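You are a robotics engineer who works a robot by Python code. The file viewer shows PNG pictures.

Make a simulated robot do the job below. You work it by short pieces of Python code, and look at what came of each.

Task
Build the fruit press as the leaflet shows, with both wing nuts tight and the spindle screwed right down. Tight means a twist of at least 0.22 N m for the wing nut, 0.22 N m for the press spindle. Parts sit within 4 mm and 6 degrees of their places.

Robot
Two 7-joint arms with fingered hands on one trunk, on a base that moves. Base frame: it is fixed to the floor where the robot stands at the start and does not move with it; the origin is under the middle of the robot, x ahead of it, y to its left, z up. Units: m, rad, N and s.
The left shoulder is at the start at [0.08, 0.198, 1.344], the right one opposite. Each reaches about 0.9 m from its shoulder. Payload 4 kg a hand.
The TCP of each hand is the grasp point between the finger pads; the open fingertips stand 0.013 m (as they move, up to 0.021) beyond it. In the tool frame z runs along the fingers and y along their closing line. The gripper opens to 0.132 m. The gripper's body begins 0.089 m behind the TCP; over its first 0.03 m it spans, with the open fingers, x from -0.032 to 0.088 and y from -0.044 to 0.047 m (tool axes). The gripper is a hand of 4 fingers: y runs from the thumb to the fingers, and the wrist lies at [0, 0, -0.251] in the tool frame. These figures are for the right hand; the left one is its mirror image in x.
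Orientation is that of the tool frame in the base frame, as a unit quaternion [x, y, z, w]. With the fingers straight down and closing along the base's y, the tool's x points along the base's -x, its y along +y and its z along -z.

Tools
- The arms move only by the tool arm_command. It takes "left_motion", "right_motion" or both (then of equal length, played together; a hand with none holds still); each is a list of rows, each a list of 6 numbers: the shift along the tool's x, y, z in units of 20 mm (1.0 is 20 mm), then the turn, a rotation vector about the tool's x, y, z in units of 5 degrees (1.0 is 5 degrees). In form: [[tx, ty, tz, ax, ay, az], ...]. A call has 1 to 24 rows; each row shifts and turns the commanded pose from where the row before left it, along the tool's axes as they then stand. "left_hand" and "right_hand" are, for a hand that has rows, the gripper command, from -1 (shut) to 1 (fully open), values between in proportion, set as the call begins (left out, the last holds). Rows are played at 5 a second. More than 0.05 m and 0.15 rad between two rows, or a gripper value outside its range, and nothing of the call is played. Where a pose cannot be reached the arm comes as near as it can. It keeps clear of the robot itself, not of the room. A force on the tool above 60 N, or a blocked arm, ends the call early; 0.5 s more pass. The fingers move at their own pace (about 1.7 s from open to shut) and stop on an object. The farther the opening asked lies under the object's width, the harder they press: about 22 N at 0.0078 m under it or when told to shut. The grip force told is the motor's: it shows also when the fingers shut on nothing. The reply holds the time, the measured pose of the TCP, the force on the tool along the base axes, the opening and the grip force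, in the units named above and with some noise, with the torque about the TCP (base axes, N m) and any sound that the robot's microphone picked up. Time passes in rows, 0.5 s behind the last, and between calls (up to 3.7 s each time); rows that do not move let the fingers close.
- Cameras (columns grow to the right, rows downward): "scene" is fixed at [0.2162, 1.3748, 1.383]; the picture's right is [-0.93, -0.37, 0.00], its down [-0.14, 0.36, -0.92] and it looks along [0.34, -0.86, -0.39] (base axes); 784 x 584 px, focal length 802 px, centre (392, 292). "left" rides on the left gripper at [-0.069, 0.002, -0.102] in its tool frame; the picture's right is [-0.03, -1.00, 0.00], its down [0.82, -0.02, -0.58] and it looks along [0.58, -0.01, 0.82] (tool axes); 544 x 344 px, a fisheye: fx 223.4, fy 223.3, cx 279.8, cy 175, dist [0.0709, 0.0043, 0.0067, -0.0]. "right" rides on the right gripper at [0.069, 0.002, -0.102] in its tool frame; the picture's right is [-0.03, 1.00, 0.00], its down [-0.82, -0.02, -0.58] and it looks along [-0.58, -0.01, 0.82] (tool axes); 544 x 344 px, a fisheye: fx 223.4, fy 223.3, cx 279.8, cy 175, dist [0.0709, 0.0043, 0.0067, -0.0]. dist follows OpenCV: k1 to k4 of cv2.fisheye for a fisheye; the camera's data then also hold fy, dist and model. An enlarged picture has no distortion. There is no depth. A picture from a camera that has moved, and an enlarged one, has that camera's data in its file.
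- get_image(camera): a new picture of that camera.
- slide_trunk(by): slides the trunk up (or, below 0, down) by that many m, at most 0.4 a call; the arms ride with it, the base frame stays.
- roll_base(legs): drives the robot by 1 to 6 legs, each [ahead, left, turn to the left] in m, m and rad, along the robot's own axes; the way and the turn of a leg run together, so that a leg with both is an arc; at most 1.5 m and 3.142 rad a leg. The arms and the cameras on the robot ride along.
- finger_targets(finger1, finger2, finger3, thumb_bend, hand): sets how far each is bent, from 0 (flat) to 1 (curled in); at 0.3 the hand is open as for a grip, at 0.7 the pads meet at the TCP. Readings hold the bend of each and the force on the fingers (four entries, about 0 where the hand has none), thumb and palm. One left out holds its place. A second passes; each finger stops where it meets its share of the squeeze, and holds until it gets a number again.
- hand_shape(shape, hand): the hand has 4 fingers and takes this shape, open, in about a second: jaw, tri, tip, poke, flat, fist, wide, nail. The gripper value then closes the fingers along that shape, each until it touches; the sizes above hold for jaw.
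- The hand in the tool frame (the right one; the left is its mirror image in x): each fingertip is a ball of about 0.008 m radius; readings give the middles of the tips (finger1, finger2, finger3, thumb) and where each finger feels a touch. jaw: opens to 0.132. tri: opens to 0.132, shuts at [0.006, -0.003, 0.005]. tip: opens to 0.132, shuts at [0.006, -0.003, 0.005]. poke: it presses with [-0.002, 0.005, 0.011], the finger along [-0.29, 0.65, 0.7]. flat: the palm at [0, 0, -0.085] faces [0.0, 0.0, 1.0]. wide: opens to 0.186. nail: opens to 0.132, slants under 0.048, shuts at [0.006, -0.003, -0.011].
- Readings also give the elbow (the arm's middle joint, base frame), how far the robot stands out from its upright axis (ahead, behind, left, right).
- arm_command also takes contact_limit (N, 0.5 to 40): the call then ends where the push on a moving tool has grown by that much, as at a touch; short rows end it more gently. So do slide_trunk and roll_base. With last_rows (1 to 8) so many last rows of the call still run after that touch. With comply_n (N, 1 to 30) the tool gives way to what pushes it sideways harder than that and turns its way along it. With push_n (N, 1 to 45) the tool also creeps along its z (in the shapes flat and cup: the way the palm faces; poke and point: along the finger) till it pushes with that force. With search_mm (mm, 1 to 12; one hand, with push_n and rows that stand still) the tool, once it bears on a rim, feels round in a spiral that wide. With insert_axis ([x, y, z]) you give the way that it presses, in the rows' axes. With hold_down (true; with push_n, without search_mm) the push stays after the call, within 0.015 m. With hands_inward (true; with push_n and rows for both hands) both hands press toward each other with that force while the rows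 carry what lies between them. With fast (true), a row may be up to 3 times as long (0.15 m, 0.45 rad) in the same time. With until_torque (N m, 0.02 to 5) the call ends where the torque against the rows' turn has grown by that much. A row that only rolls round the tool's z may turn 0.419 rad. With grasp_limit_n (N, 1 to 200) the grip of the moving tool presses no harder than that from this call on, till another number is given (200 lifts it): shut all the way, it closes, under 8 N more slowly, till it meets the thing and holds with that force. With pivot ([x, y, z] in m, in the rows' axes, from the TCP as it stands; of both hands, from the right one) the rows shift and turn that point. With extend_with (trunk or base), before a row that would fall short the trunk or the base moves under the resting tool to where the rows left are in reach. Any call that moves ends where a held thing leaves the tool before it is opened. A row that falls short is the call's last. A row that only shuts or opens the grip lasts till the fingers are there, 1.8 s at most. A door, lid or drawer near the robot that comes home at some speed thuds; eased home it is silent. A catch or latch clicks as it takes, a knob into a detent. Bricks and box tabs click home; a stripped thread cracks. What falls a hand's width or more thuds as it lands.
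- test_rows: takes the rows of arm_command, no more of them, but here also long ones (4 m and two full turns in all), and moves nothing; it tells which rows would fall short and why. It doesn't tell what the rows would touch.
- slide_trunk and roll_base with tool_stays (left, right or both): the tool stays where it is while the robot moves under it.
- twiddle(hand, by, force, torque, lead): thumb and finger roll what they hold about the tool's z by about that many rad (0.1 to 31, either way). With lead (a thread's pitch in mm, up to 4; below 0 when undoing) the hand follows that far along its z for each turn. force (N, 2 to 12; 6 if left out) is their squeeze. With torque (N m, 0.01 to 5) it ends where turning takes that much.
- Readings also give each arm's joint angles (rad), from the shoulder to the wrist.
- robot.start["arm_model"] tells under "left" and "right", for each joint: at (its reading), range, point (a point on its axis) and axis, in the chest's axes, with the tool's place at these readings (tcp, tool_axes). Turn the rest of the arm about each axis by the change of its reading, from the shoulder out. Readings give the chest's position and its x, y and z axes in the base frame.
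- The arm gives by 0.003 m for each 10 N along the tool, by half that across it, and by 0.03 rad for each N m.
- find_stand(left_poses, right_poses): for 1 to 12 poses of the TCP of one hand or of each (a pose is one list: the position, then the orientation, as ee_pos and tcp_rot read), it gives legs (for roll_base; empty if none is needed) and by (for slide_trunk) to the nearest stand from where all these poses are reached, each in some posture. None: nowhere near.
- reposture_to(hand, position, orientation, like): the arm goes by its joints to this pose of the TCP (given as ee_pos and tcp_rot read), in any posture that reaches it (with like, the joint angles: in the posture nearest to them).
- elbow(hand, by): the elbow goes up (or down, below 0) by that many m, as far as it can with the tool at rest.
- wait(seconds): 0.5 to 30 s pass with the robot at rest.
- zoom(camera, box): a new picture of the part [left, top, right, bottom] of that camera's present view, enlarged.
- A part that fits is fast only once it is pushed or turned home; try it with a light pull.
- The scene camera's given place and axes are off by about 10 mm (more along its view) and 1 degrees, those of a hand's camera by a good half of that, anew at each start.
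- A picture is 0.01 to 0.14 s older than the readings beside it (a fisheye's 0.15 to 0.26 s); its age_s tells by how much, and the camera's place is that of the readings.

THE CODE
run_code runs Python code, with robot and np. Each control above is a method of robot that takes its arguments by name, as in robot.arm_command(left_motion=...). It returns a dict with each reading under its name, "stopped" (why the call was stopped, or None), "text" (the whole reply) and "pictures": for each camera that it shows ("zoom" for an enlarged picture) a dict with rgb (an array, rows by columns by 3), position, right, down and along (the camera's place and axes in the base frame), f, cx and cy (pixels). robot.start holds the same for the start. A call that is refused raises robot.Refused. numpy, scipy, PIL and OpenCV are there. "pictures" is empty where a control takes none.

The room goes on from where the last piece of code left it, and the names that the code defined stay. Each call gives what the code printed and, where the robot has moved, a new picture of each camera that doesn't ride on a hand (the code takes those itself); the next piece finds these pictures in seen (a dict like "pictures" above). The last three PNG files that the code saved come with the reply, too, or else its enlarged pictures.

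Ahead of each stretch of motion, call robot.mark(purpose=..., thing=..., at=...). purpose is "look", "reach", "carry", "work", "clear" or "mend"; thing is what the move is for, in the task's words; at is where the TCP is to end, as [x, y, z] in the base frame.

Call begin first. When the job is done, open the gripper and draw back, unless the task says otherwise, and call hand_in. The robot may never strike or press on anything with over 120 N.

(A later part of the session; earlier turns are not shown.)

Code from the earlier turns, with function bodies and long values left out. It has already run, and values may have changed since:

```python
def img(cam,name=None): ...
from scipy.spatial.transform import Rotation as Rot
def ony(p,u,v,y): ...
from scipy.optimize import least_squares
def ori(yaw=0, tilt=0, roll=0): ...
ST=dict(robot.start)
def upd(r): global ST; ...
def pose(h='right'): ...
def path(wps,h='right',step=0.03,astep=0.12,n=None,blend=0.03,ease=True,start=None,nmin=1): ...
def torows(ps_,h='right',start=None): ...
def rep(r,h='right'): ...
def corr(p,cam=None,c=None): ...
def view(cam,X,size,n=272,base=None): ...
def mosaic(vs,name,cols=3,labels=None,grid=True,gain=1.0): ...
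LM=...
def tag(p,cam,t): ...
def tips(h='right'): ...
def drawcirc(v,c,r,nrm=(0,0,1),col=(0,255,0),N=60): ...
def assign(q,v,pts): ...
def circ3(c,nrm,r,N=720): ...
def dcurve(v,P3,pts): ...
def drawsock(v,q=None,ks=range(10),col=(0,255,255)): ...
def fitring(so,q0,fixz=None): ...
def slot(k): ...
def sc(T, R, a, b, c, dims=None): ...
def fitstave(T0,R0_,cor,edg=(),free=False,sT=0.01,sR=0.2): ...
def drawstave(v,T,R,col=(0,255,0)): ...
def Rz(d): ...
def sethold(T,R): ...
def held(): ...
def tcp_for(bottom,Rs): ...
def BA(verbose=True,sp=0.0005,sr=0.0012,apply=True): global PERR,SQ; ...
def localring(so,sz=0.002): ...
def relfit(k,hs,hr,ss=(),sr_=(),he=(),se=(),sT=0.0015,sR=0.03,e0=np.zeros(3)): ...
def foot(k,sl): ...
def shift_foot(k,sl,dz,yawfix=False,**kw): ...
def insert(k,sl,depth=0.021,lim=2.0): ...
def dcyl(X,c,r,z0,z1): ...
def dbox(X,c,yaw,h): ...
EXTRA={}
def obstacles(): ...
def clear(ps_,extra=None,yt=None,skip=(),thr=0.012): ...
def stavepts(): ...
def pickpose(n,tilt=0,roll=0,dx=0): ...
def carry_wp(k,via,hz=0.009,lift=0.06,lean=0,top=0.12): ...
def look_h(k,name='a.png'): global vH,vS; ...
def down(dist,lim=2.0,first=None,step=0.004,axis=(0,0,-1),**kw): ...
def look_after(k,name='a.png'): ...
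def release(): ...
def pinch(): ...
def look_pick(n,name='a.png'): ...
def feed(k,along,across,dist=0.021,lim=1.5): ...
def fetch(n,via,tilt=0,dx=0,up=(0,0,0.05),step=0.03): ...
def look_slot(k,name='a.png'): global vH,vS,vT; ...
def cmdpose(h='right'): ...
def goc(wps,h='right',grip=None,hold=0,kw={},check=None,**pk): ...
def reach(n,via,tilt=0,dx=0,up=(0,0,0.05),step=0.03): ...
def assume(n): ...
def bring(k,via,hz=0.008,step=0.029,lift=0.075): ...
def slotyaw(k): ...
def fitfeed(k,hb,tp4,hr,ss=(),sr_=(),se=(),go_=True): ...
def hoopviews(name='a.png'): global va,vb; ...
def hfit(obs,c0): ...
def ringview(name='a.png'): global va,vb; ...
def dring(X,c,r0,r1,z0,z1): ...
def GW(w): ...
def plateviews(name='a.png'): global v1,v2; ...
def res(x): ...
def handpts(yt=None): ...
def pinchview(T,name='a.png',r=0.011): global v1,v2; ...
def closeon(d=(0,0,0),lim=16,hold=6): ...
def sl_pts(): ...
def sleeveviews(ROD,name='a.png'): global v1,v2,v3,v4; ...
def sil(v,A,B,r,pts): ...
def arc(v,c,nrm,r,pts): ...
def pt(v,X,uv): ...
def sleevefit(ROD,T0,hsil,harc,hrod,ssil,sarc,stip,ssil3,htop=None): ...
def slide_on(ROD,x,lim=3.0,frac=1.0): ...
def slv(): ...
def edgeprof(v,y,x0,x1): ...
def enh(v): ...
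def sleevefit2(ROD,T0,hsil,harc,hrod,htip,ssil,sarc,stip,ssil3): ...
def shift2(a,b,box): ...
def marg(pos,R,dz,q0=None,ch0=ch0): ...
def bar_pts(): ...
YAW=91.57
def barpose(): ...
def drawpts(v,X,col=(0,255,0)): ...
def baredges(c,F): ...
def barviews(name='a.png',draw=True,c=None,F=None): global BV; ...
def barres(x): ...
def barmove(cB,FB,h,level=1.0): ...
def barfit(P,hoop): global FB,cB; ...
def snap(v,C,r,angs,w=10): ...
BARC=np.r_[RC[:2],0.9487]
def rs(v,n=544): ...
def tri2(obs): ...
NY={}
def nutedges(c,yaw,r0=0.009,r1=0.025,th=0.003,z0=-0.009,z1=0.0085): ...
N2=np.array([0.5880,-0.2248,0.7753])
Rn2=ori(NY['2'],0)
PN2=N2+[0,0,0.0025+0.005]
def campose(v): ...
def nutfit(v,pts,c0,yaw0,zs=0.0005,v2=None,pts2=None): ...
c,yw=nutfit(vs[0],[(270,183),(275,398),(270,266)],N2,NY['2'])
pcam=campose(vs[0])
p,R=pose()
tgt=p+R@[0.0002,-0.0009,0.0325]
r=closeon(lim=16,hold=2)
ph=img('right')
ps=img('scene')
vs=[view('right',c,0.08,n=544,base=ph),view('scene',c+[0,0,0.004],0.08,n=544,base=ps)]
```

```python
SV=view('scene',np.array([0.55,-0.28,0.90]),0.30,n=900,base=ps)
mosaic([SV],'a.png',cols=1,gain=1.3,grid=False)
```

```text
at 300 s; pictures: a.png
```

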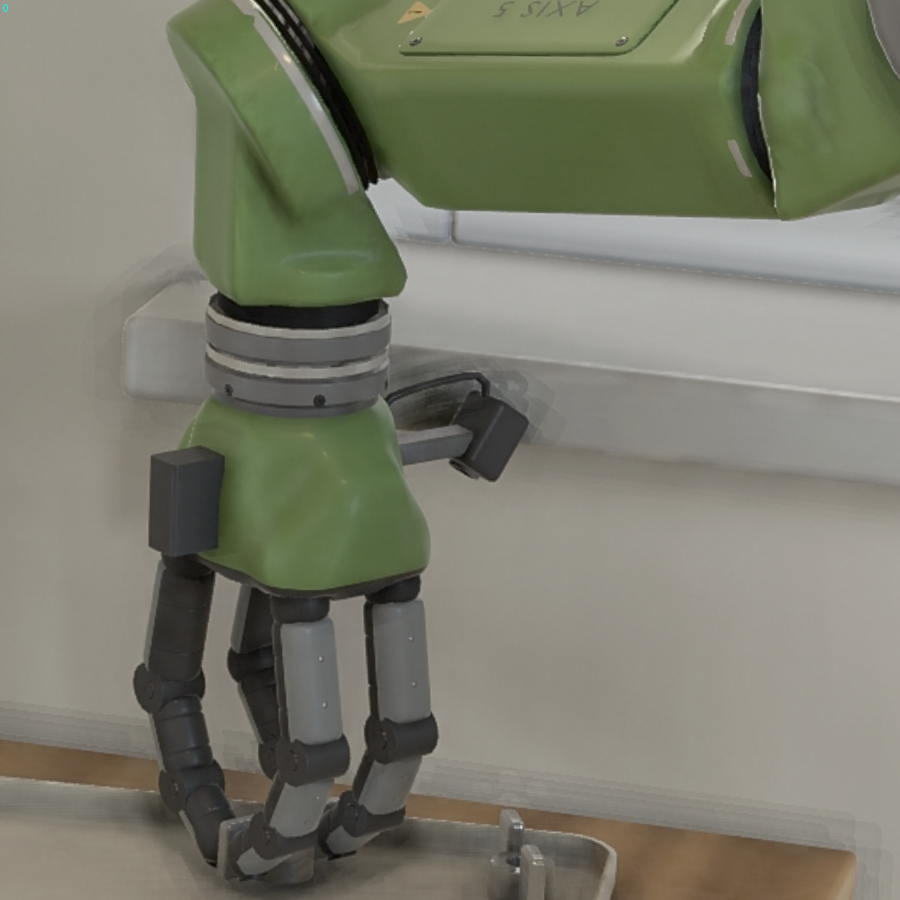

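```python
for uv in ((125,322),(125,392),(600,363),(890,400),(890,482)): print(ony(corr(SV),*uv,-0.297))
EXTRA['sill']=lambda X:dbox(X,np.array([0.1,-0.396,0.89]),0,np.array([0.58,0.1,0.022]))
p,R=pose(); pcam=campose(vs[0])
cN,ywN=nutfit(vs[0],[(273,197),(275,403),(272,272)],c,yw)
NT=R.T@(cN-pcam); NZ=R.T@np.array([0,0,1.]); print('nut in tool',NT,NZ,R.T@(cN-p))
def nut_pts(): return np.array([np.r_[NT+[x_,0,0.006],0.007] for x_ in (-0.019,-0.006,0.006,0.019)])
ROD=LM['rodF']; Rh=ori(185,0); Ph=ROD+[0,0,0.005+0.012]-Rh@NT
pc,Rc=cmdpose(); print(Ph,marg(Ph,Rh,0.055))
robot.mark(purpose='carry',thing='first wing nut',at=[float(v) for v in Ph-[0,0,0.006]])
wps=[(pc+[0.001,0.014,0.006],Rc),(pc+[0.001,0.06,0.07],ori(60,0)),(np.array([0.588,0.12,1.02]),ori(120,0)),(Ph+[0,-0.04,0.04],ori(182,0)),(Ph+[0,0,0.03],Rh),(Ph,Rh)]
ps_=path(wps,start=(pc,Rc),step=0.043,astep=0.13); print(len(ps_)); clear(ps_,extra=nut_pts()); clear(ps_[1:],extra=nut_pts())
print([round(float(np.linalg.norm(ps_[i][0]-ps_[i+1][0])),3) for i in range(len(ps_)-1)], ps_[0][0]-pc, ps_[1][0]-pc)
```

```text
[ 0.668  -0.297   0.9271]
[ 0.6671 -0.297   0.9025]
[ 0.504  -0.297   0.9306]
[ 0.4064 -0.297   0.9287]
[ 0.4043 -0.297   0.9007]
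nut [ 0.5879 -0.2253  0.7753] 51.47707015344422 [ 0.2 -0.3  0.2 -0.5 -0.4  0.8  0.1]
nut in tool [0.0005 0.0008 0.0075] [ 0.0248 -0.0103 -0.9996] [ 0.001  -0.0012  0.008 ]
[0.5833 0.453  0.9959] (array([-0.87,  0.74,  0.41,  0.57,  2.41,  2.13, -1.52]), np.float64(0.0), np.float64(0.45), 5)
22
22 rows; close to: {'rodF': (3.5, 'row', 22, 'held'), 'table': (0.7, 'row', 1, 'held'), 'sill': (3.5, 'row', 1, 'hand')}
21 rows; close to: {'rodF': (3.5, 'row', 21, 'held'), 'table': (9.3, 'row', 1, 'held'), 'sill': (8.7, 'row', 1, 'hand')}
[0.042, 0.041, 0.04, 0.04, 0.04, 0.04, 0.04, 0.04, 0.04, 0.038, 0.035, 0.035, 0.035, 0.035, 0.035, 0.035, 0.035, 0.035, 0.039, 0.025, 0.015] [0.001  0.0174 0.0108] [0.001 0.042 0.045]
at 300 s; pictures: scene
```

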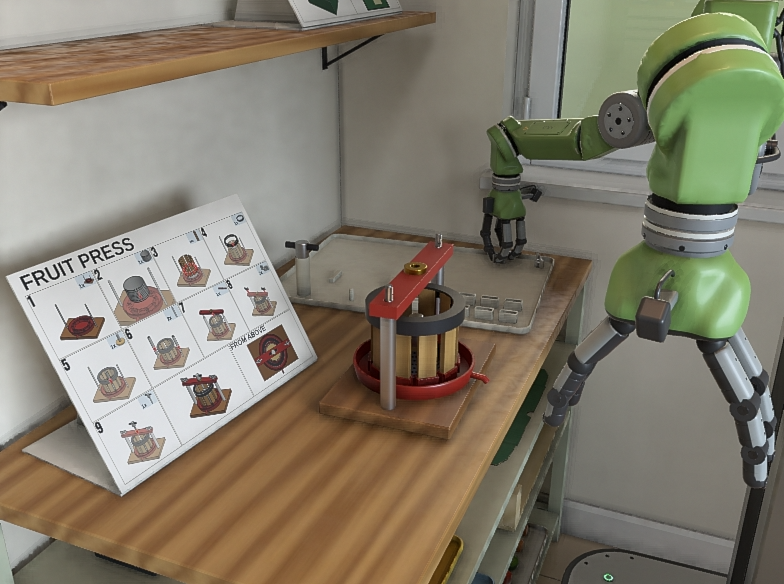

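```python
EXTRA['sill']=lambda X:dbox(X,np.array([0.1,-0.397,0.915]),0,np.array([0.57,0.1,0.016]))
r=goc(wps,step=0.043,astep=0.13,hold=1); print(r['right_finger forces'],r['right_fingertips'])
def nutviews(ROD,name='a.png',draw=True):
    global NVW
    ph=img('right'); ps=img('scene'); p,R=pose(); pcam=campose(dict(ph,cam='right')); c=pcam+R@NT; yaw=np.degrees(np.arctan2(-R[1,0],-R[0,0]))
    NVW=[view('scene',ROD+[0,0,0.006],0.06,n=544,base=ps),view('right',c,0.06,n=544,base=ph),view('right',np.r_[ROD[:2],0.9487],0.10,n=544,base=ph)]
    F=Rot.from_euler('z',YAW,degrees=True).as_matrix(); out=[]
    for v in NVW:
        if draw: v=drawcirc(drawpts(drawpts(v,nutedges(c,yaw,z1=0.009)),baredges(BARC,F),(255,255,0)),ROD,0.004,col=(0,255,255))
        out.append(v)
    mosaic(out,name,cols=3,gain=1.4,grid=False); print('nut-rod (cam)',(c-ROD)*1000,'(reading)',(p+R@NT-ROD)*1000); return c,yaw
c,yaw=nutviews(ROD)
```

```text
t=305.3 stop=None pos=[0.5828 0.4536 0.9952] ypr=[-175.07   -0.23    0.1 ] F=[0.6, -0.2, -0.9] T=[0.01, 0.01, -0.03] w=0.0033 ff=16.2 q=[-0.86  0.71  0.58  0.36  2.47  2.02 -1.46] chest=[0.1227, 0.2022, 1.402]
   >> right joints allow a turn about the tool's z of: [4.538, -1.571]
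   target [0.5833 0.453  0.9959]
[14.8, 13.8, 13.6, 0.1, 15.0, 0.1] [[0.0175, 0.0068, 0.004], [-0.0173, 0.0077, 0.0038], [-0.0179, -0.0072, 0.0039], [0.0192, -0.0087, 0.004]]
nut-rod (cam) [-0.2201 -0.8212 18.1294] (reading) [-0.5051  0.5362 16.2503]
at 305 s; pictures: scene, a.png
```

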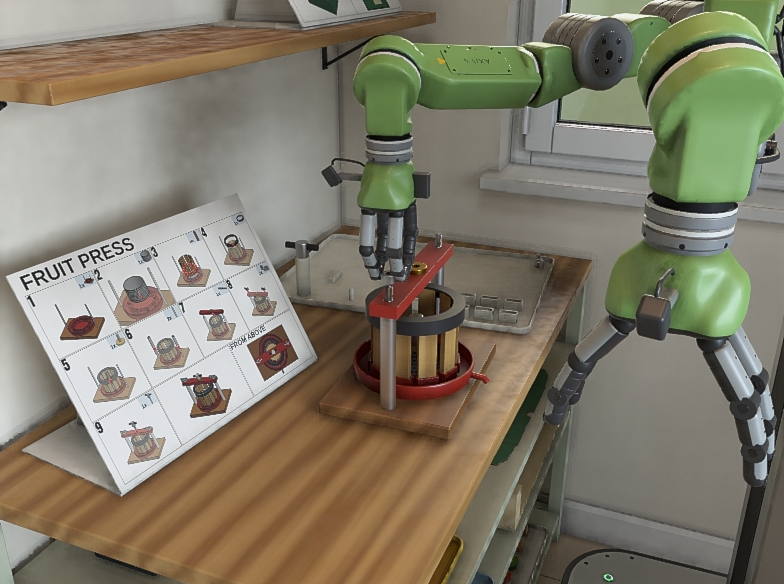

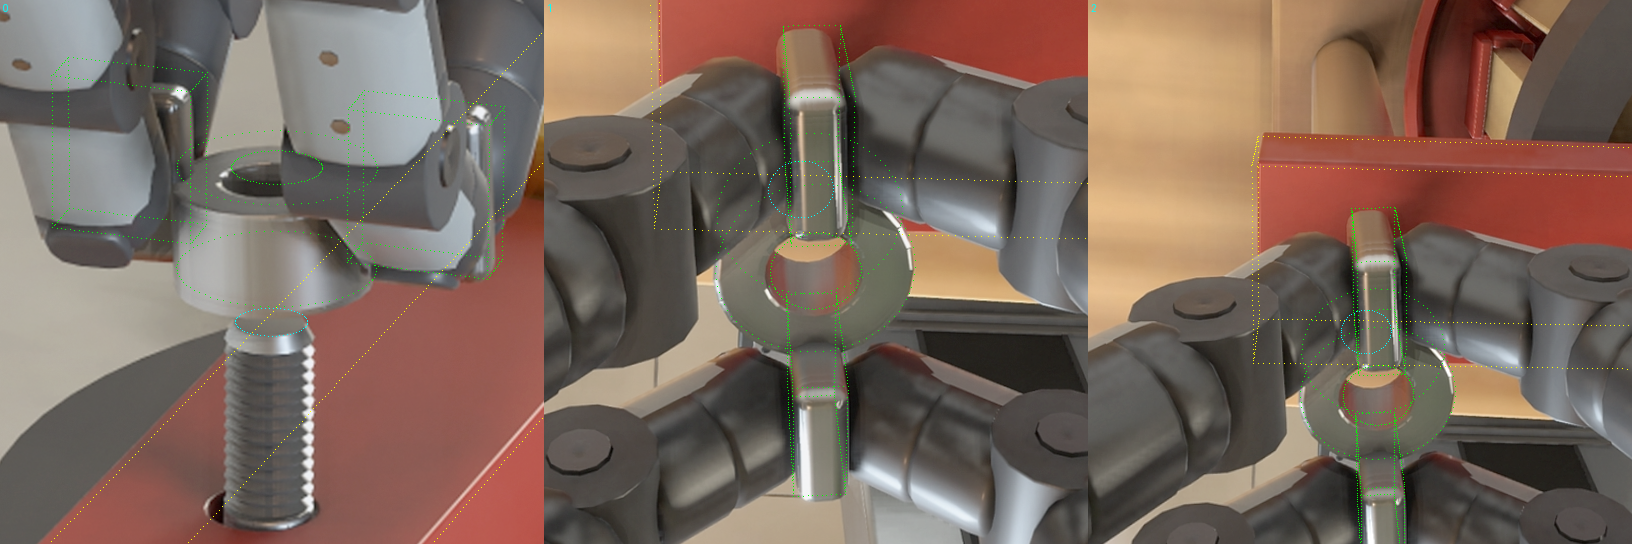

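```python
p,R=pose()
r=upd(robot.slide_trunk(by=-0.009,contact_limit=3)); rep(r); print(pose()[0]-p,r['right_finger forces'])
c,yaw=nutviews(ROD)
```

```text
t=306.6 stop=the force on the tool changed by as much as was asked; the commanded pose is now the measured one pos=[0.5828 0.4523 0.9882] ypr=[-175.07   -0.23    0.1 ] F=[0.0, -2.7, -1.4] T=[-0.04, 0.03, -0.01] w=0.0033 ff=16.1 q=[-0.86  0.71  0.59  0.35  2.47  2.03 -1.47] chest=[0.1217, 0.2021, 1.3902]
   >> stopped: the force on the tool changed by as much as was asked; the commanded pose is now the measured one
[ 0.     -0.0013 -0.007 ] [15.1, 14.7, 13.3, 0.0, 14.4, 0.0]
nut-rod (cam) [ 1.1799  0.0788 10.8294] (reading) [-0.5051 -0.7638  9.2503]
at 307 s; pictures: scene, a.png
```

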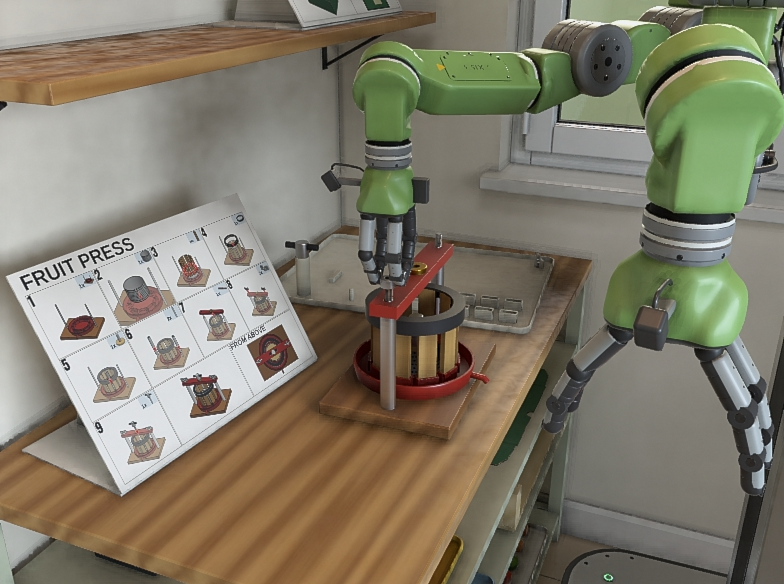

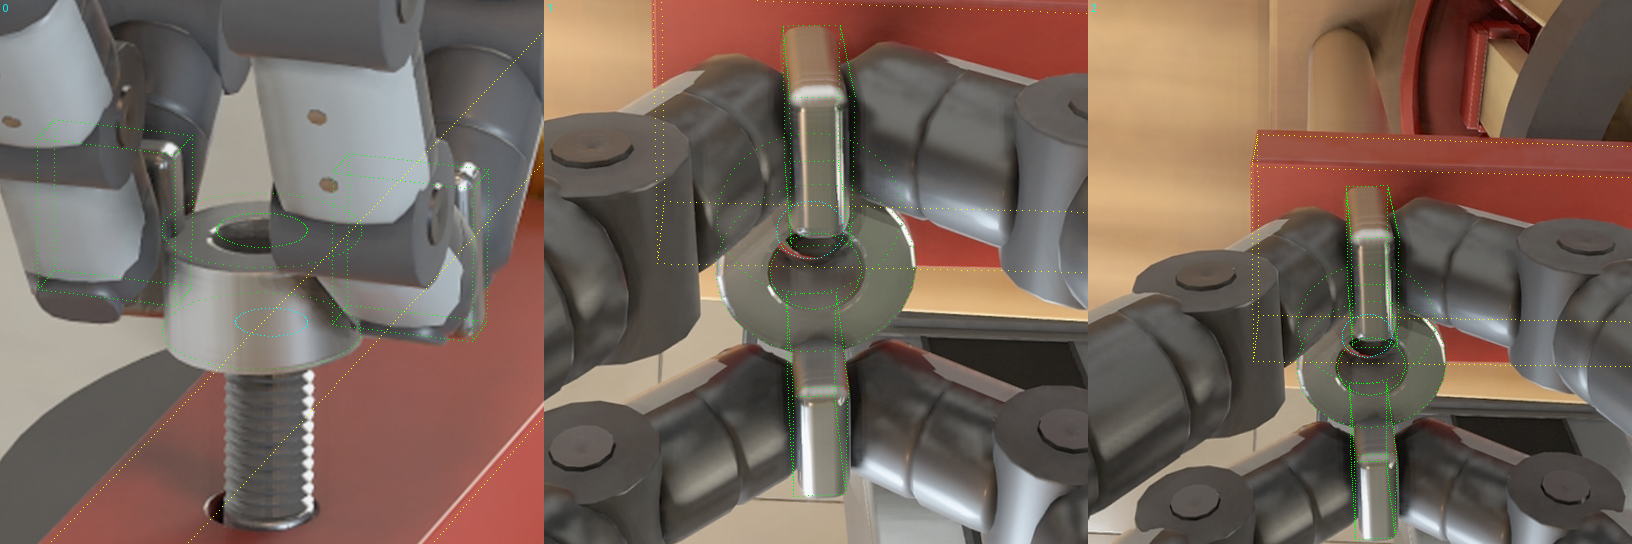

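```python
p,R=pose(); robot.mark(purpose='work',thing='first wing nut',at=[0.5838,0.4523,0.968])
d=R.T@np.array([-0.0006,-0.0006,0])/0.02
U=np.degrees(1)/5   # rad -> row units
rows=[[d[0],d[1],0,0,0,0],[0]*6,[0]*6]+[[0,0,0,0,0,a*U] for a in (0.12,0.2,0.25,0.25,0.25,0.25,0.2,0.1)]
print(robot.test_rows(right_motion=rows)['text'][:80])
r=upd(robot.arm_command(right_motion=rows,push_n=4,until_torque=0.2)); rep(r); print(pose()[0]-p,r['right_finger forces'],r['right_fingertips'])
c,yaw=nutviews(ROD)
```

```text
every row is in reach
right fingertips at the last pose, as now bent (base frame
t=309.2 stop=None pos=[0.582  0.453  0.9791] ypr=[91.94 -0.01  0.32] F=[0.1, 0.1, -0.5] T=[0.01, -0.05, 0.01] w=0.0035 ff=16.2 q=[-0.86  0.74  0.38  0.59  2.42  2.11  0.11] chest=[0.1217, 0.2025, 1.3903]
   >> right joints allow a turn about the tool's z of: [2.967, -3.142]
[-0.0008  0.0007 -0.0091] [15.0, 14.5, 14.0, 0.0, 15.3, 0.1] [[0.0175, 0.0068, 0.004], [-0.0173, 0.0077, 0.0038], [-0.0179, -0.0072, 0.0039], [0.0177, -0.0092, 0.0045]]
nut-rod (cam) [-1.0513 -0.3431  0.7523] (reading) [-2.6316  0.1386  0.1553]
at 309 s; pictures: scene, a.png
```

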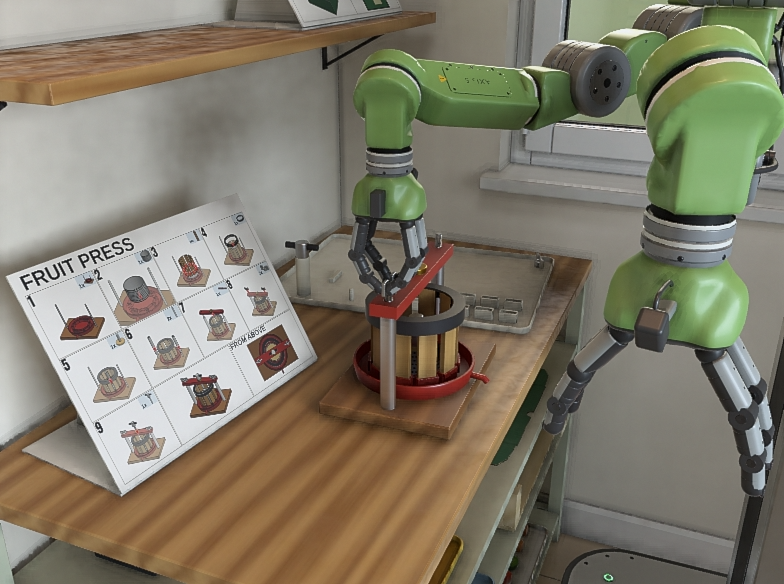

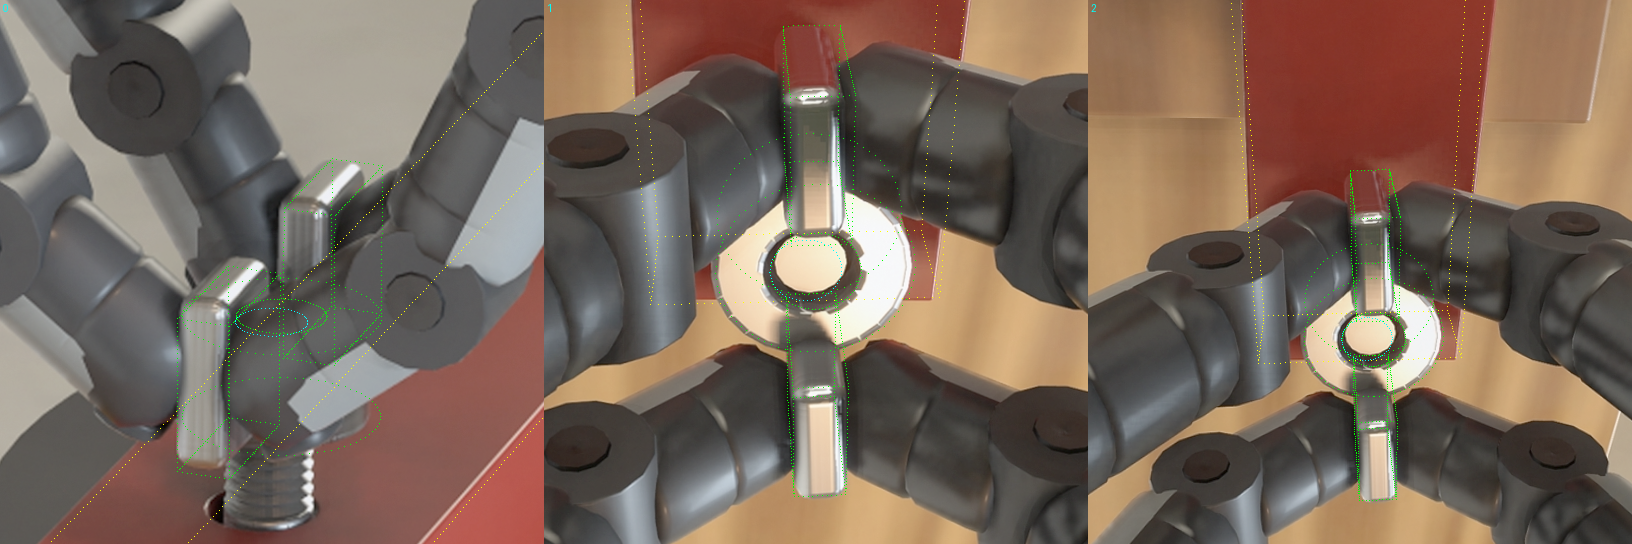

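```python
p,R=pose()
ps_=[(p+[0,0,-z],R) for z in (0.003,0.005,0.007,0.0085,0.010,0.0115,0.013)]
r=upd(robot.arm_command(right_motion=torows(ps_),contact_limit=3)); rep(r); print(pose()[0]-p,r['right_finger forces'],r['right_fingertips'])
c,yaw=nutviews(ROD)
```

```text
t=310.6 stop=stopped in row 4 (right hand): the force on the tool changed by as much as was asked; the commanded pose now lies on the row's line, as far along as the tool got pos=[0.582  0.453  0.9745] ypr=[92.27  0.16  0.17] F=[1.3, 1.7, 0.5] T=[-0.2, 0.0, 0.0] w=0.0035 ff=16.1 q=[-0.86  0.74  0.36  0.58  2.43  2.09  0.11] chest=[0.1224, 0.2029, 1.3923]
   >> right joints allow a turn about the tool's z of: [2.967, -3.142] | stopped in row 4 (right hand): the force on the tool changed by as much as was asked; the commanded pose now lies on the row's line, as far along as the tool got
[ 0.      0.     -0.0046] [15.8, 13.3, 13.5, 0.0, 16.8, 0.0] [[0.0175, 0.0068, 0.004], [-0.0173, 0.0077, 0.0038], [-0.0179, -0.0072, 0.0039], [0.0177, -0.0092, 0.0045]]
nut-rod (cam) [ 0.4768 -0.0558 -3.6416] (reading) [-2.6071  0.1136 -4.4454]
at 311 s; pictures: scene, a.png
```

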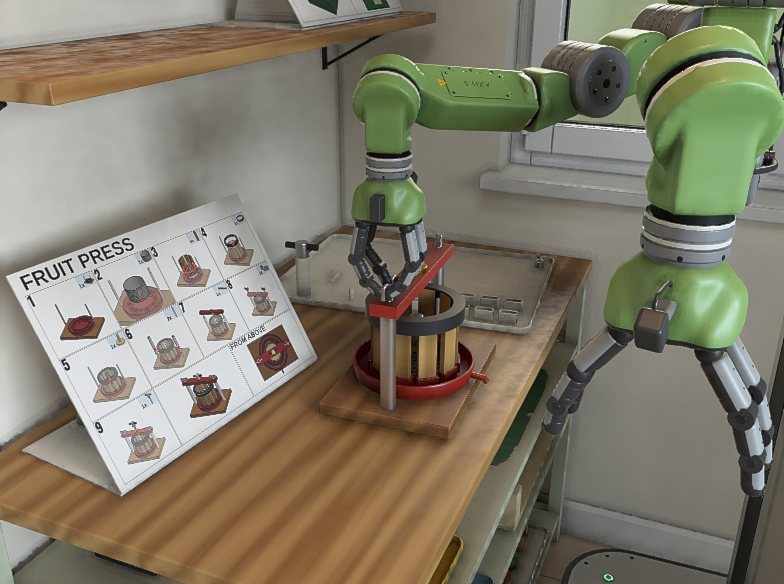

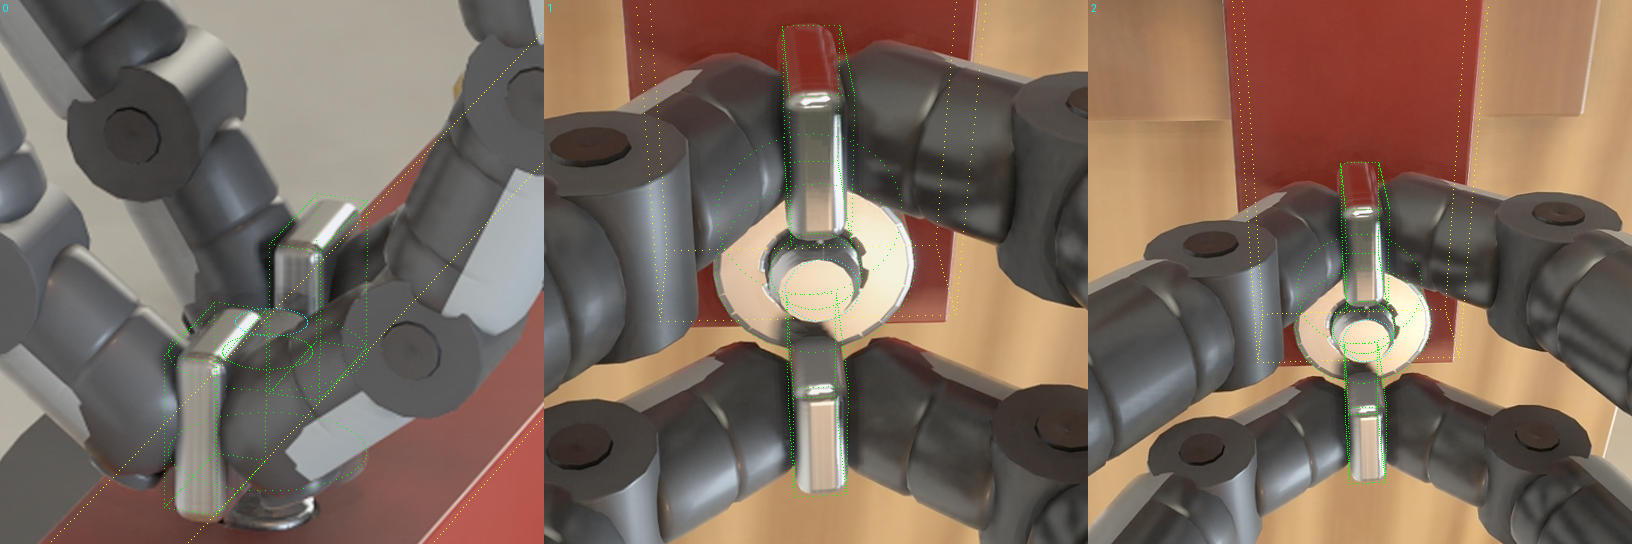

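```python
def rollrows(total,mx=0.41,first=(0.15,0.3),last=(0.25,0.1)):
    s_=np.sign(total); T=abs(total); a=list(first); b=list(last)
    if T<sum(a)+sum(b): n=max(1,int(np.ceil(T/0.2))); return [[0,0,0,0,0,s_*T/n*U]]*n
    m=T-sum(a)-sum(b); n=int(np.ceil(m/mx)); return [[0,0,0,0,0,s_*v*U] for v in a+[m/max(n,1)]*n+b]
p,R=pose()
rows=rollrows(2.75); print(len(rows),robot.test_rows(right_motion=rows)['text'][:80])
r=upd(robot.arm_command(right_motion=rows,push_n=3,until_torque=0.3)); rep(r); print(pose()[0]-p,r['right_finger forces'],r['right_fingertips'])
c,yaw=nutviews(ROD)
```

```text
9 every row is in reach
right fingertips at the last pose, as now bent (base frame
t=312.9 stop=None pos=[0.5834 0.4526 0.9727] ypr=[-65.6    0.54  -0.21] F=[1.4, -0.8, 2.9] T=[0.13, 0.04, 0.07] w=0.0035 ff=15.8 q=[-0.86  0.83  0.09  0.83  2.39  2.18  2.82] chest=[0.1222, 0.2013, 1.3905]
   >> right joints allow a turn about the tool's z of: [0.175, -5.934]
[ 0.0014 -0.0004 -0.0018] [16.0, 14.7, 13.0, 0.1, 16.4, 0.0] [[0.0175, 0.0068, 0.004], [-0.0173, 0.0077, 0.0038], [-0.0179, -0.0072, 0.0039], [0.0171, -0.0082, 0.0037]]
nut-rod (cam) [ 0.9206  0.1587 -5.7884] (reading) [-0.0121  1.0967 -6.2467]
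at 313 s; pictures: scene, a.png
```

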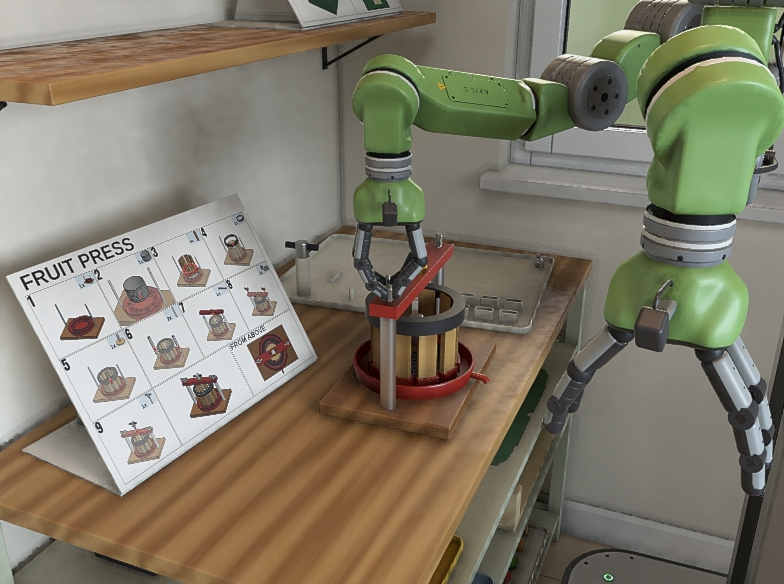

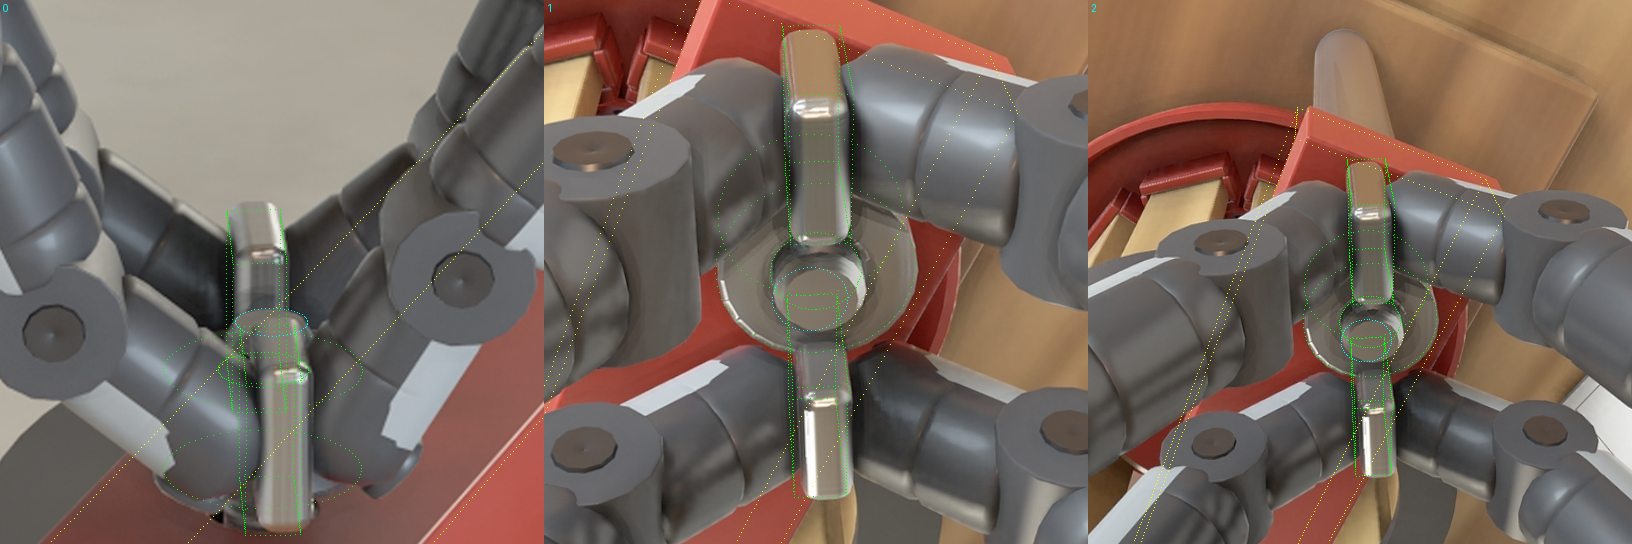

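```python
def j7(): return ST['right_joint angles'][6]
def back(ang,w=0.050,dz=0.0,dxy=None):
    p,R=pose(); d=R.T@np.r_[dxy if dxy is not None else [0,0],dz]/0.02
    rows=[[0]*6]+([[*d,0,0,-0.1*U]] if np.abs(d).max()>0 else [])+rollrows(-ang+(0.1 if np.abs(d).max()>0 else 0),first=(0.25,),last=(0.3,0.12))
    t=robot.test_rows(right_motion=rows)['text']; assert 'every row' in t,t
    r=upd(robot.arm_command(right_motion=rows,right_hand=GW(w))); rep(r); print(r['right_finger forces']); return r
def nutlook(ROD,zt,yaw,name='a.png'):
    global NVW
    ph=img('right'); ps=img('scene'); c=np.r_[ROD[:2],zt]
    NVW=[view('scene',np.r_[ROD[:2],0.96],0.06,n=544,base=ps),view('right',c,0.07,n=544,base=ph)]
    F=Rot.from_euler('z',YAW,degrees=True).as_matrix()
    mosaic([NVW[0]]+[drawcirc(drawpts(drawpts(v,nutedges(c,yaw,z1=0.009)),baredges(BARC,F),(255,255,0)),ROD,0.004,col=(0,255,255)) for v in NVW],name,cols=3,gain=1.3,grid=False)
    print('TCP-rod cam',(campose(NVW[1])-ROD)*1000,'reading',(pose()[0]-ROD)*1000,'cmd',(cmdpose()[0]-ROD)*1000)
wing=yaw
r=back(j7()+2.92)
nutlook(ROD,0.9665,wing)
```

```text
t=317.9 stop=None pos=[0.5833 0.4528 0.9705] ypr=[-96.49  -0.32   0.02] F=[0.2, 0.0, 0.0] T=[-0.02, -0.03, 0.01] w=0.0506 ff=0.0 q=[-0.86  0.72  0.59  0.28  2.51  1.94 -2.79] chest=[0.1225, 0.2024, 1.389]
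   >> right joints allow a turn about the tool's z of: [5.934, -0.175]
[0.0, 0.1, 0.0, 0.0, 0.2, 0.0]
TCP-rod cam [0.8426 0.0618 0.9089] reading [-0.5439  0.4693 -0.9817] cmd [-1.1815 -0.2574  0.0924]
at 318 s; pictures: scene, a.png
```

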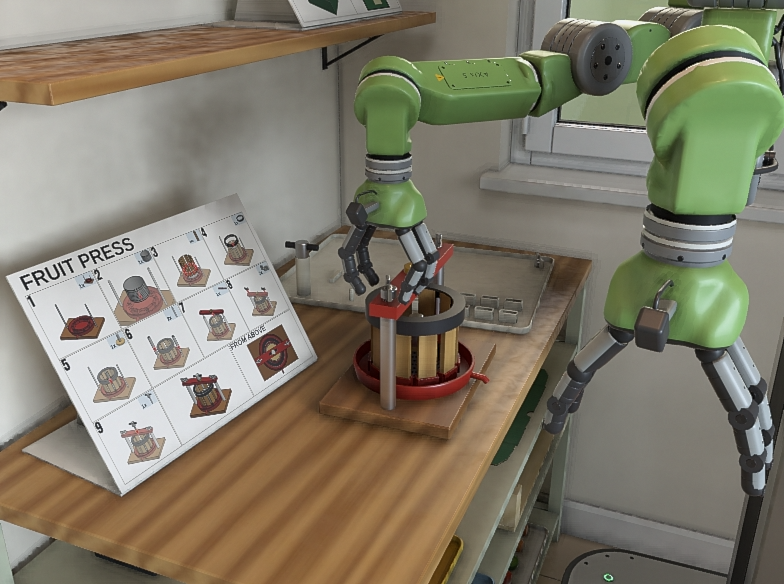

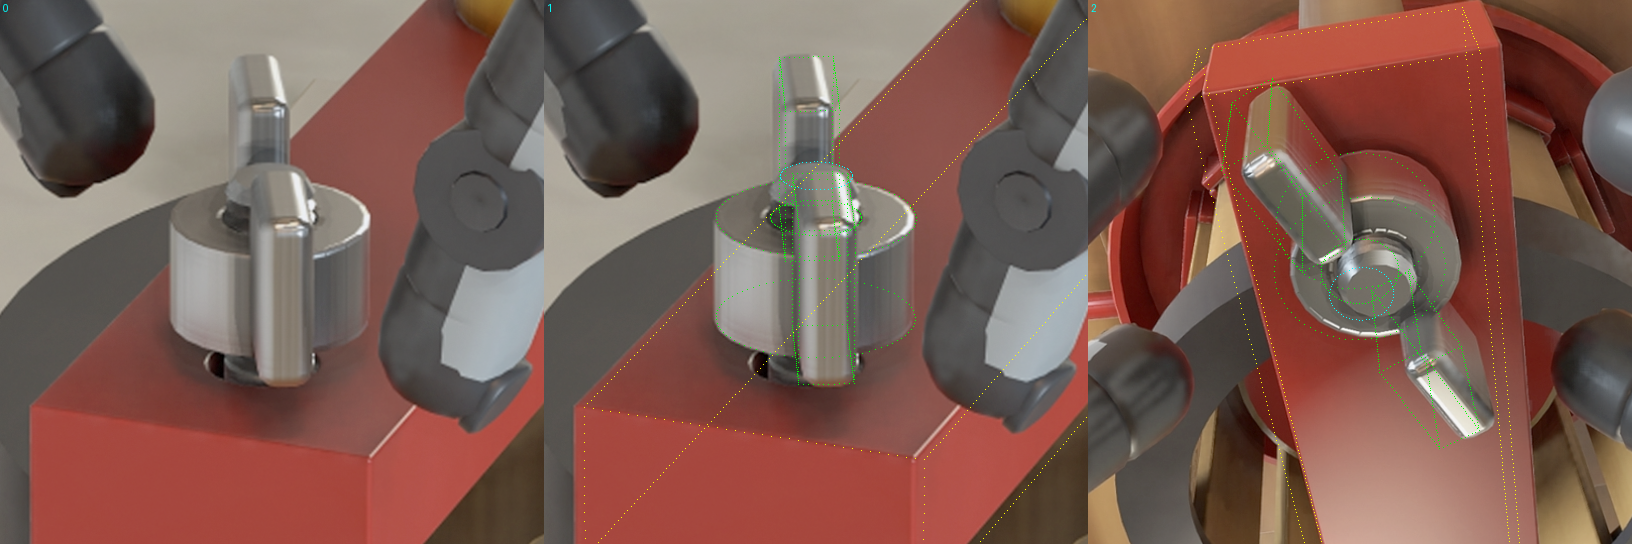

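```python
def fwd(ang,lead,pre=0.0,lim=14,ut=0.2,dxy=(0,0),dz=0.0):
    p,R=pose(); d=R.T@np.r_[dxy,dz]/0.02
    rows=([[*d,0,0,-pre*U]]+[[0]*6]*3 if (pre or np.abs(d).max()>0) else [[0]*6])
    rows+=[[0,0,lead*(q[5]/U)/(2*np.pi)/0.02,0,0,q[5]] for q in rollrows(ang)]
    t=robot.test_rows(right_motion=rows)['text']; assert 'every row' in t,t
    r=upd(robot.arm_command(right_motion=rows,right_hand=-1,grasp_limit_n=lim,fast=True,until_torque=ut)); rep(r); print('moved',(pose()[0]-p)*1000,r['right_finger forces'],r['right_fingertips']); return r
r=fwd(5.84,0.002,pre=0.13,dxy=(0.0006,0.0),dz=0.0012,ut=0.25)
def handyaw(): R=pose()[1]; return np.degrees(np.arctan2(-R[1,0],-R[0,0]))
nutlook(ROD,0.9645,handyaw())
```

```text
t=322.6 stop=None pos=[0.5823 0.4523 0.9698] ypr=[-63.76   0.     0.  ] F=[1.8, -1.4, 0.1] T=[0.01, -0.01, 0.02] w=0.0146 ff=14.4 q=[-0.86  0.85  0.05  0.86  2.37  2.19  2.78] chest=[0.1236, 0.2014, 1.3892]
   >> right joints allow a turn about the tool's z of: [0.175, -5.934]
moved [-1.  -0.5 -0.7] [11.7, 8.0, 10.0, 0.0, 9.5, 0.0] [[0.0182, -0.0002, 0.0023], [-0.0169, 0.0174, 0.0039], [-0.0178, -0.0022, 0.0021], [0.0173, -0.0183, 0.0031]]
TCP-rod cam [-1.0259 -0.5024 -0.7817] reading [-1.5439 -0.0307 -1.6817] cmd [-0.7594  0.1004 -0.8832]
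at 323 s; pictures: scene, a.png
```

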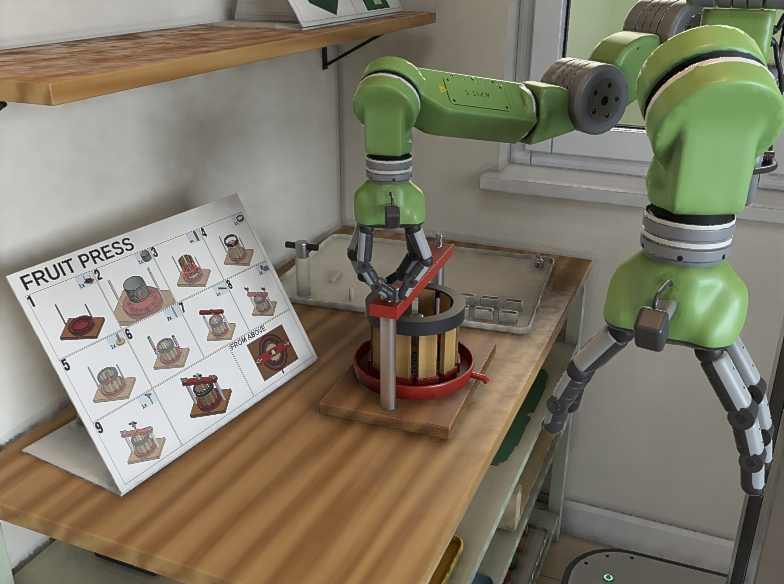

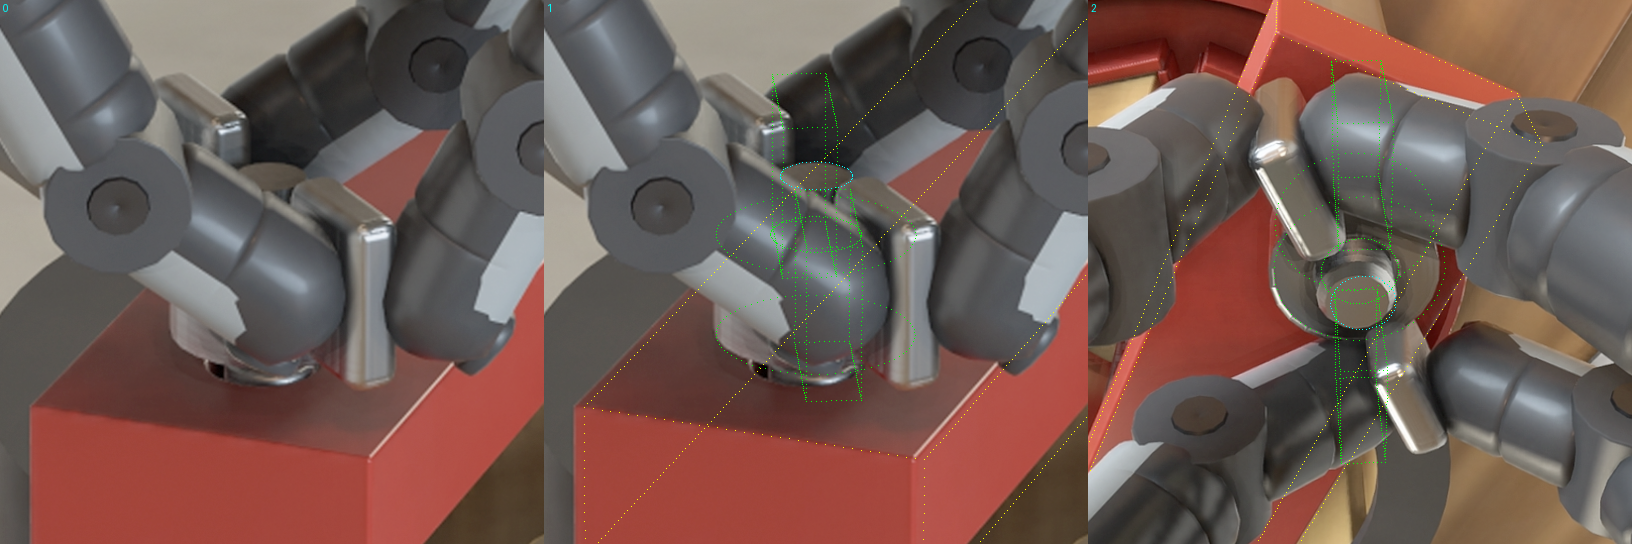

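```python
wing=handyaw()+27
r=back(4.08); sk=(wing-handyaw()+90)%180-90; print('skew',sk)
r=fwd(4.08,0.0015,ut=0.25); wing=handyaw()+sk
assert not r['stopped']
r=back(5.84); sk=(wing-handyaw()+90)%180-90; print('skew',sk)
nutlook(ROD,0.9641,wing)
```

```text
t=326.6 stop=None pos=[0.5828 0.4528 0.97  ] ypr=[169.79  -0.46   0.04] F=[-0.1, 0.5, -1.1] T=[0.03, 0.02, -0.01] w=0.0504 ff=0.0 q=[-0.86  0.74  0.41  0.52  2.46  2.06 -1.22] chest=[0.1233, 0.2039, 1.3892]
   >> right joints allow a turn about the tool's z of: [4.189, -1.92]
[0.1, 0.0, 0.0, 0.1, 0.0, 0.1]
skew -26.542986969717788
t=332.5 stop=None pos=[0.583  0.4514 0.9702] ypr=[-63.85   0.07  -0.32] F=[-2.0, -2.4, 0.7] T=[-0.01, -0.05, 0.05] w=0.004 ff=13.9 q=[-0.86  0.86  0.04  0.85  2.38  2.18  2.79] chest=[0.1228, 0.2034, 1.3892]
   >> right joints allow a turn about the tool's z of: [0.175, -5.934]
moved [ 0.2 -1.4  0.2] [8.4, 13.2, 10.8, 0.0, 12.8, 0.1] [[0.0177, 0.0149, 0.0031], [-0.0181, 0.0012, 0.0032], [-0.0175, -0.0145, 0.0042], [0.0178, -0.0028, 0.0041]]
t=337.4 stop=None pos=[0.5838 0.4529 0.969 ] ypr=[-89.19  -0.24   0.08] F=[-0.3, 0.2, -0.2] T=[-0.01, 0.01, -0.01] w=0.0489 ff=0.0 q=[-0.86  0.72  0.57  0.3   2.51  1.94 -2.92] chest=[0.1233, 0.204, 1.3892]
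   >> right joints allow a turn about the tool's z of: [5.934, -0.175]
[0.0, 0.0, 0.0, 0.0, 0.0, 0.0]
skew -1.206323890516174
TCP-rod cam [ 0.2793  0.7167 -0.59  ] reading [-0.0439  0.5693 -2.4817] cmd [-0.3327  0.3727 -1.4328]
at 337 s; pictures: scene, a.png
```

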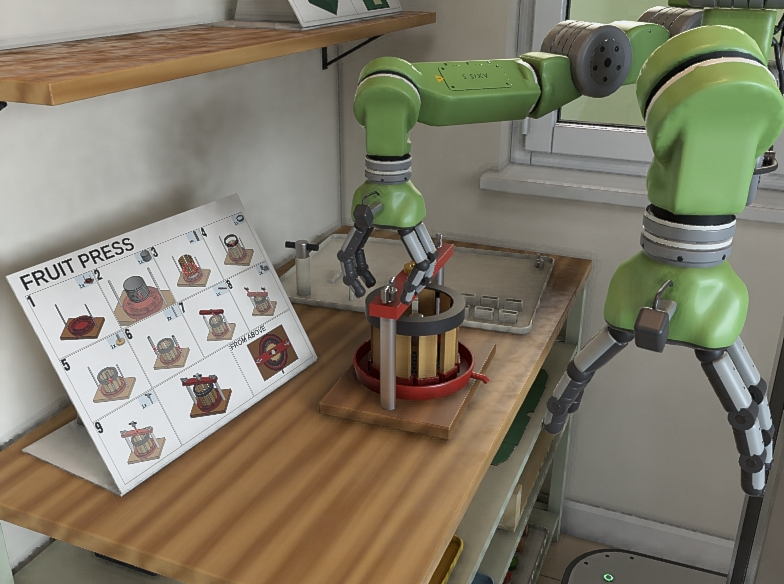

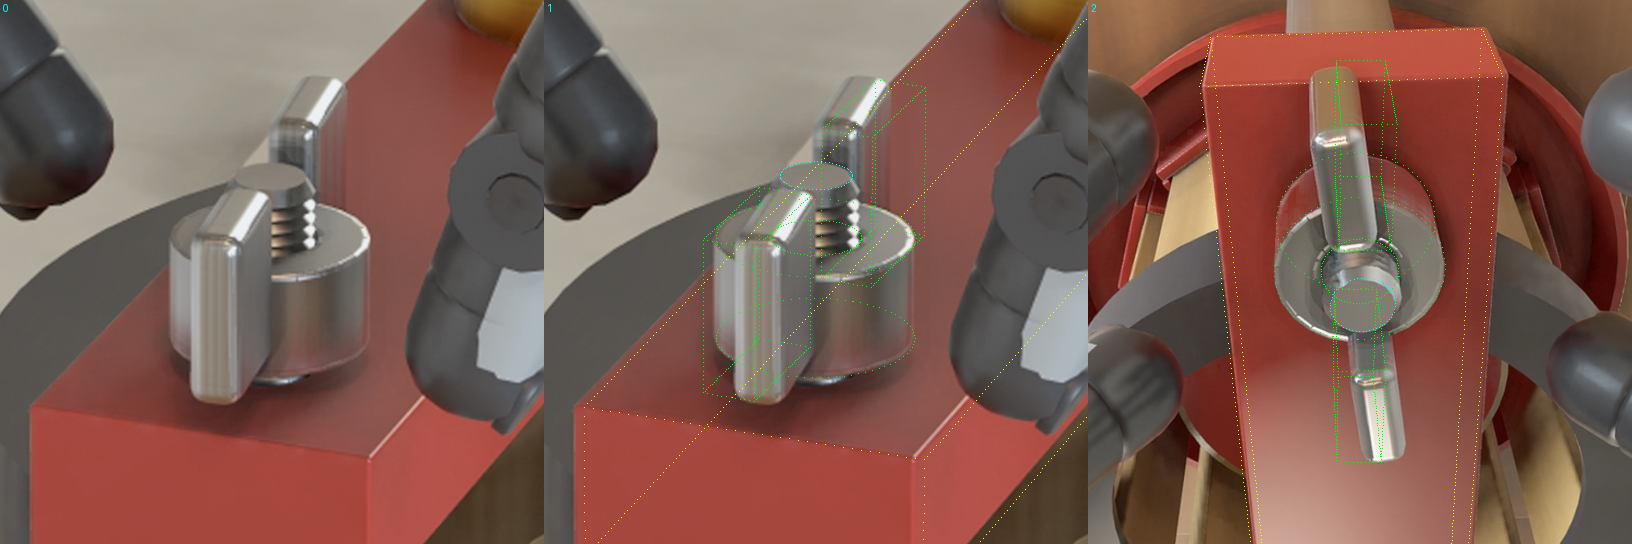

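```python
sk=6
r=fwd(5.84,0.0015,ut=0.25); wing=handyaw()+sk; assert not r['stopped']
r=back(3.66); sk=(wing-handyaw()+90)%180-90; print('skew',sk)
r=fwd(3.66,0.0015,ut=0.25); wing=handyaw()+sk+5; assert not r['stopped']
r=back(5.84,dz=0.001); sk=(wing-handyaw()+90)%180-90; print('skew',sk)
nutlook(ROD,0.96183,wing)
```

```text
t=343.0 stop=None pos=[0.5825 0.4536 0.9681] ypr=[-63.76  -0.14  -0.45] F=[-1.2, 0.2, 0.1] T=[-0.05, 0.02, 0.04] w=0.0026 ff=14.2 q=[-0.86  0.87  0.03  0.85  2.38  2.17  2.79] chest=[0.1229, 0.2041, 1.3892]
   >> right joints allow a turn about the tool's z of: [0.175, -5.934]
moved [-1.3  0.7 -0.9] [11.7, 14.0, 14.7, 0.0, 12.4, 0.1] [[0.0186, 0.0057, 0.0043], [-0.0178, 0.0101, 0.0046], [-0.018, -0.0057, 0.0059], [0.0196, -0.0098, 0.0052]]
t=347.1 stop=None pos=[0.5834 0.4516 0.9688] ypr=[145.92  -0.08   0.14] F=[-0.5, -0.4, 0.0] T=[0.02, 0.01, -0.02] w=0.0496 ff=0.0 q=[-0.86  0.74  0.35  0.59  2.44  2.08 -0.82] chest=[0.1233, 0.2039, 1.3892]
   >> right joints allow a turn about the tool's z of: [3.84, -2.269]
[0.0, 0.0, 0.1, 0.1, 0.0, 0.0]
skew -23.67589940563127
t=351.9 stop=None pos=[0.5835 0.4529 0.9676] ypr=[-63.76  -0.04   0.16] F=[-0.4, 0.3, -0.6] T=[0.01, 0.0, 0.02] w=0.0058 ff=14.1 q=[-0.86  0.85  0.04  0.86  2.38  2.17  2.79] chest=[0.1234, 0.2042, 1.3892]
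   >> right joints allow a turn about the tool's z of: [0.175, -5.934]
moved [ 0.1  1.3 -1.2] [8.5, 12.1, 9.8, 0.1, 11.1, 0.0] [[0.0179, 0.0128, 0.0037], [-0.0177, 0.0029, 0.0043], [-0.0186, -0.0136, 0.004], [0.0189, -0.0036, 0.0034]]
t=357.2 stop=None pos=[0.5842 0.4524 0.9691] ypr=[-88.62   0.08  -0.08] F=[0.0, 0.6, -0.4] T=[-0.01, 0.06, -0.02] w=0.0482 ff=0.2 q=[-0.86  0.71  0.57  0.31  2.51  1.94 -2.93] chest=[0.1232, 0.2039, 1.3892]
   >> right joints allow a turn about the tool's z of: [5.934, -0.175]
[0.1, 0.1, 0.0, 0.0, 0.1, 0.0]
skew 6.19182200432094
TCP-rod cam [ 0.4684  0.1836 -1.8774] reading [ 0.3561  0.0693 -2.3817] cmd [-0.555   0.2122 -2.3564]
at 357 s; pictures: scene, a.png
```

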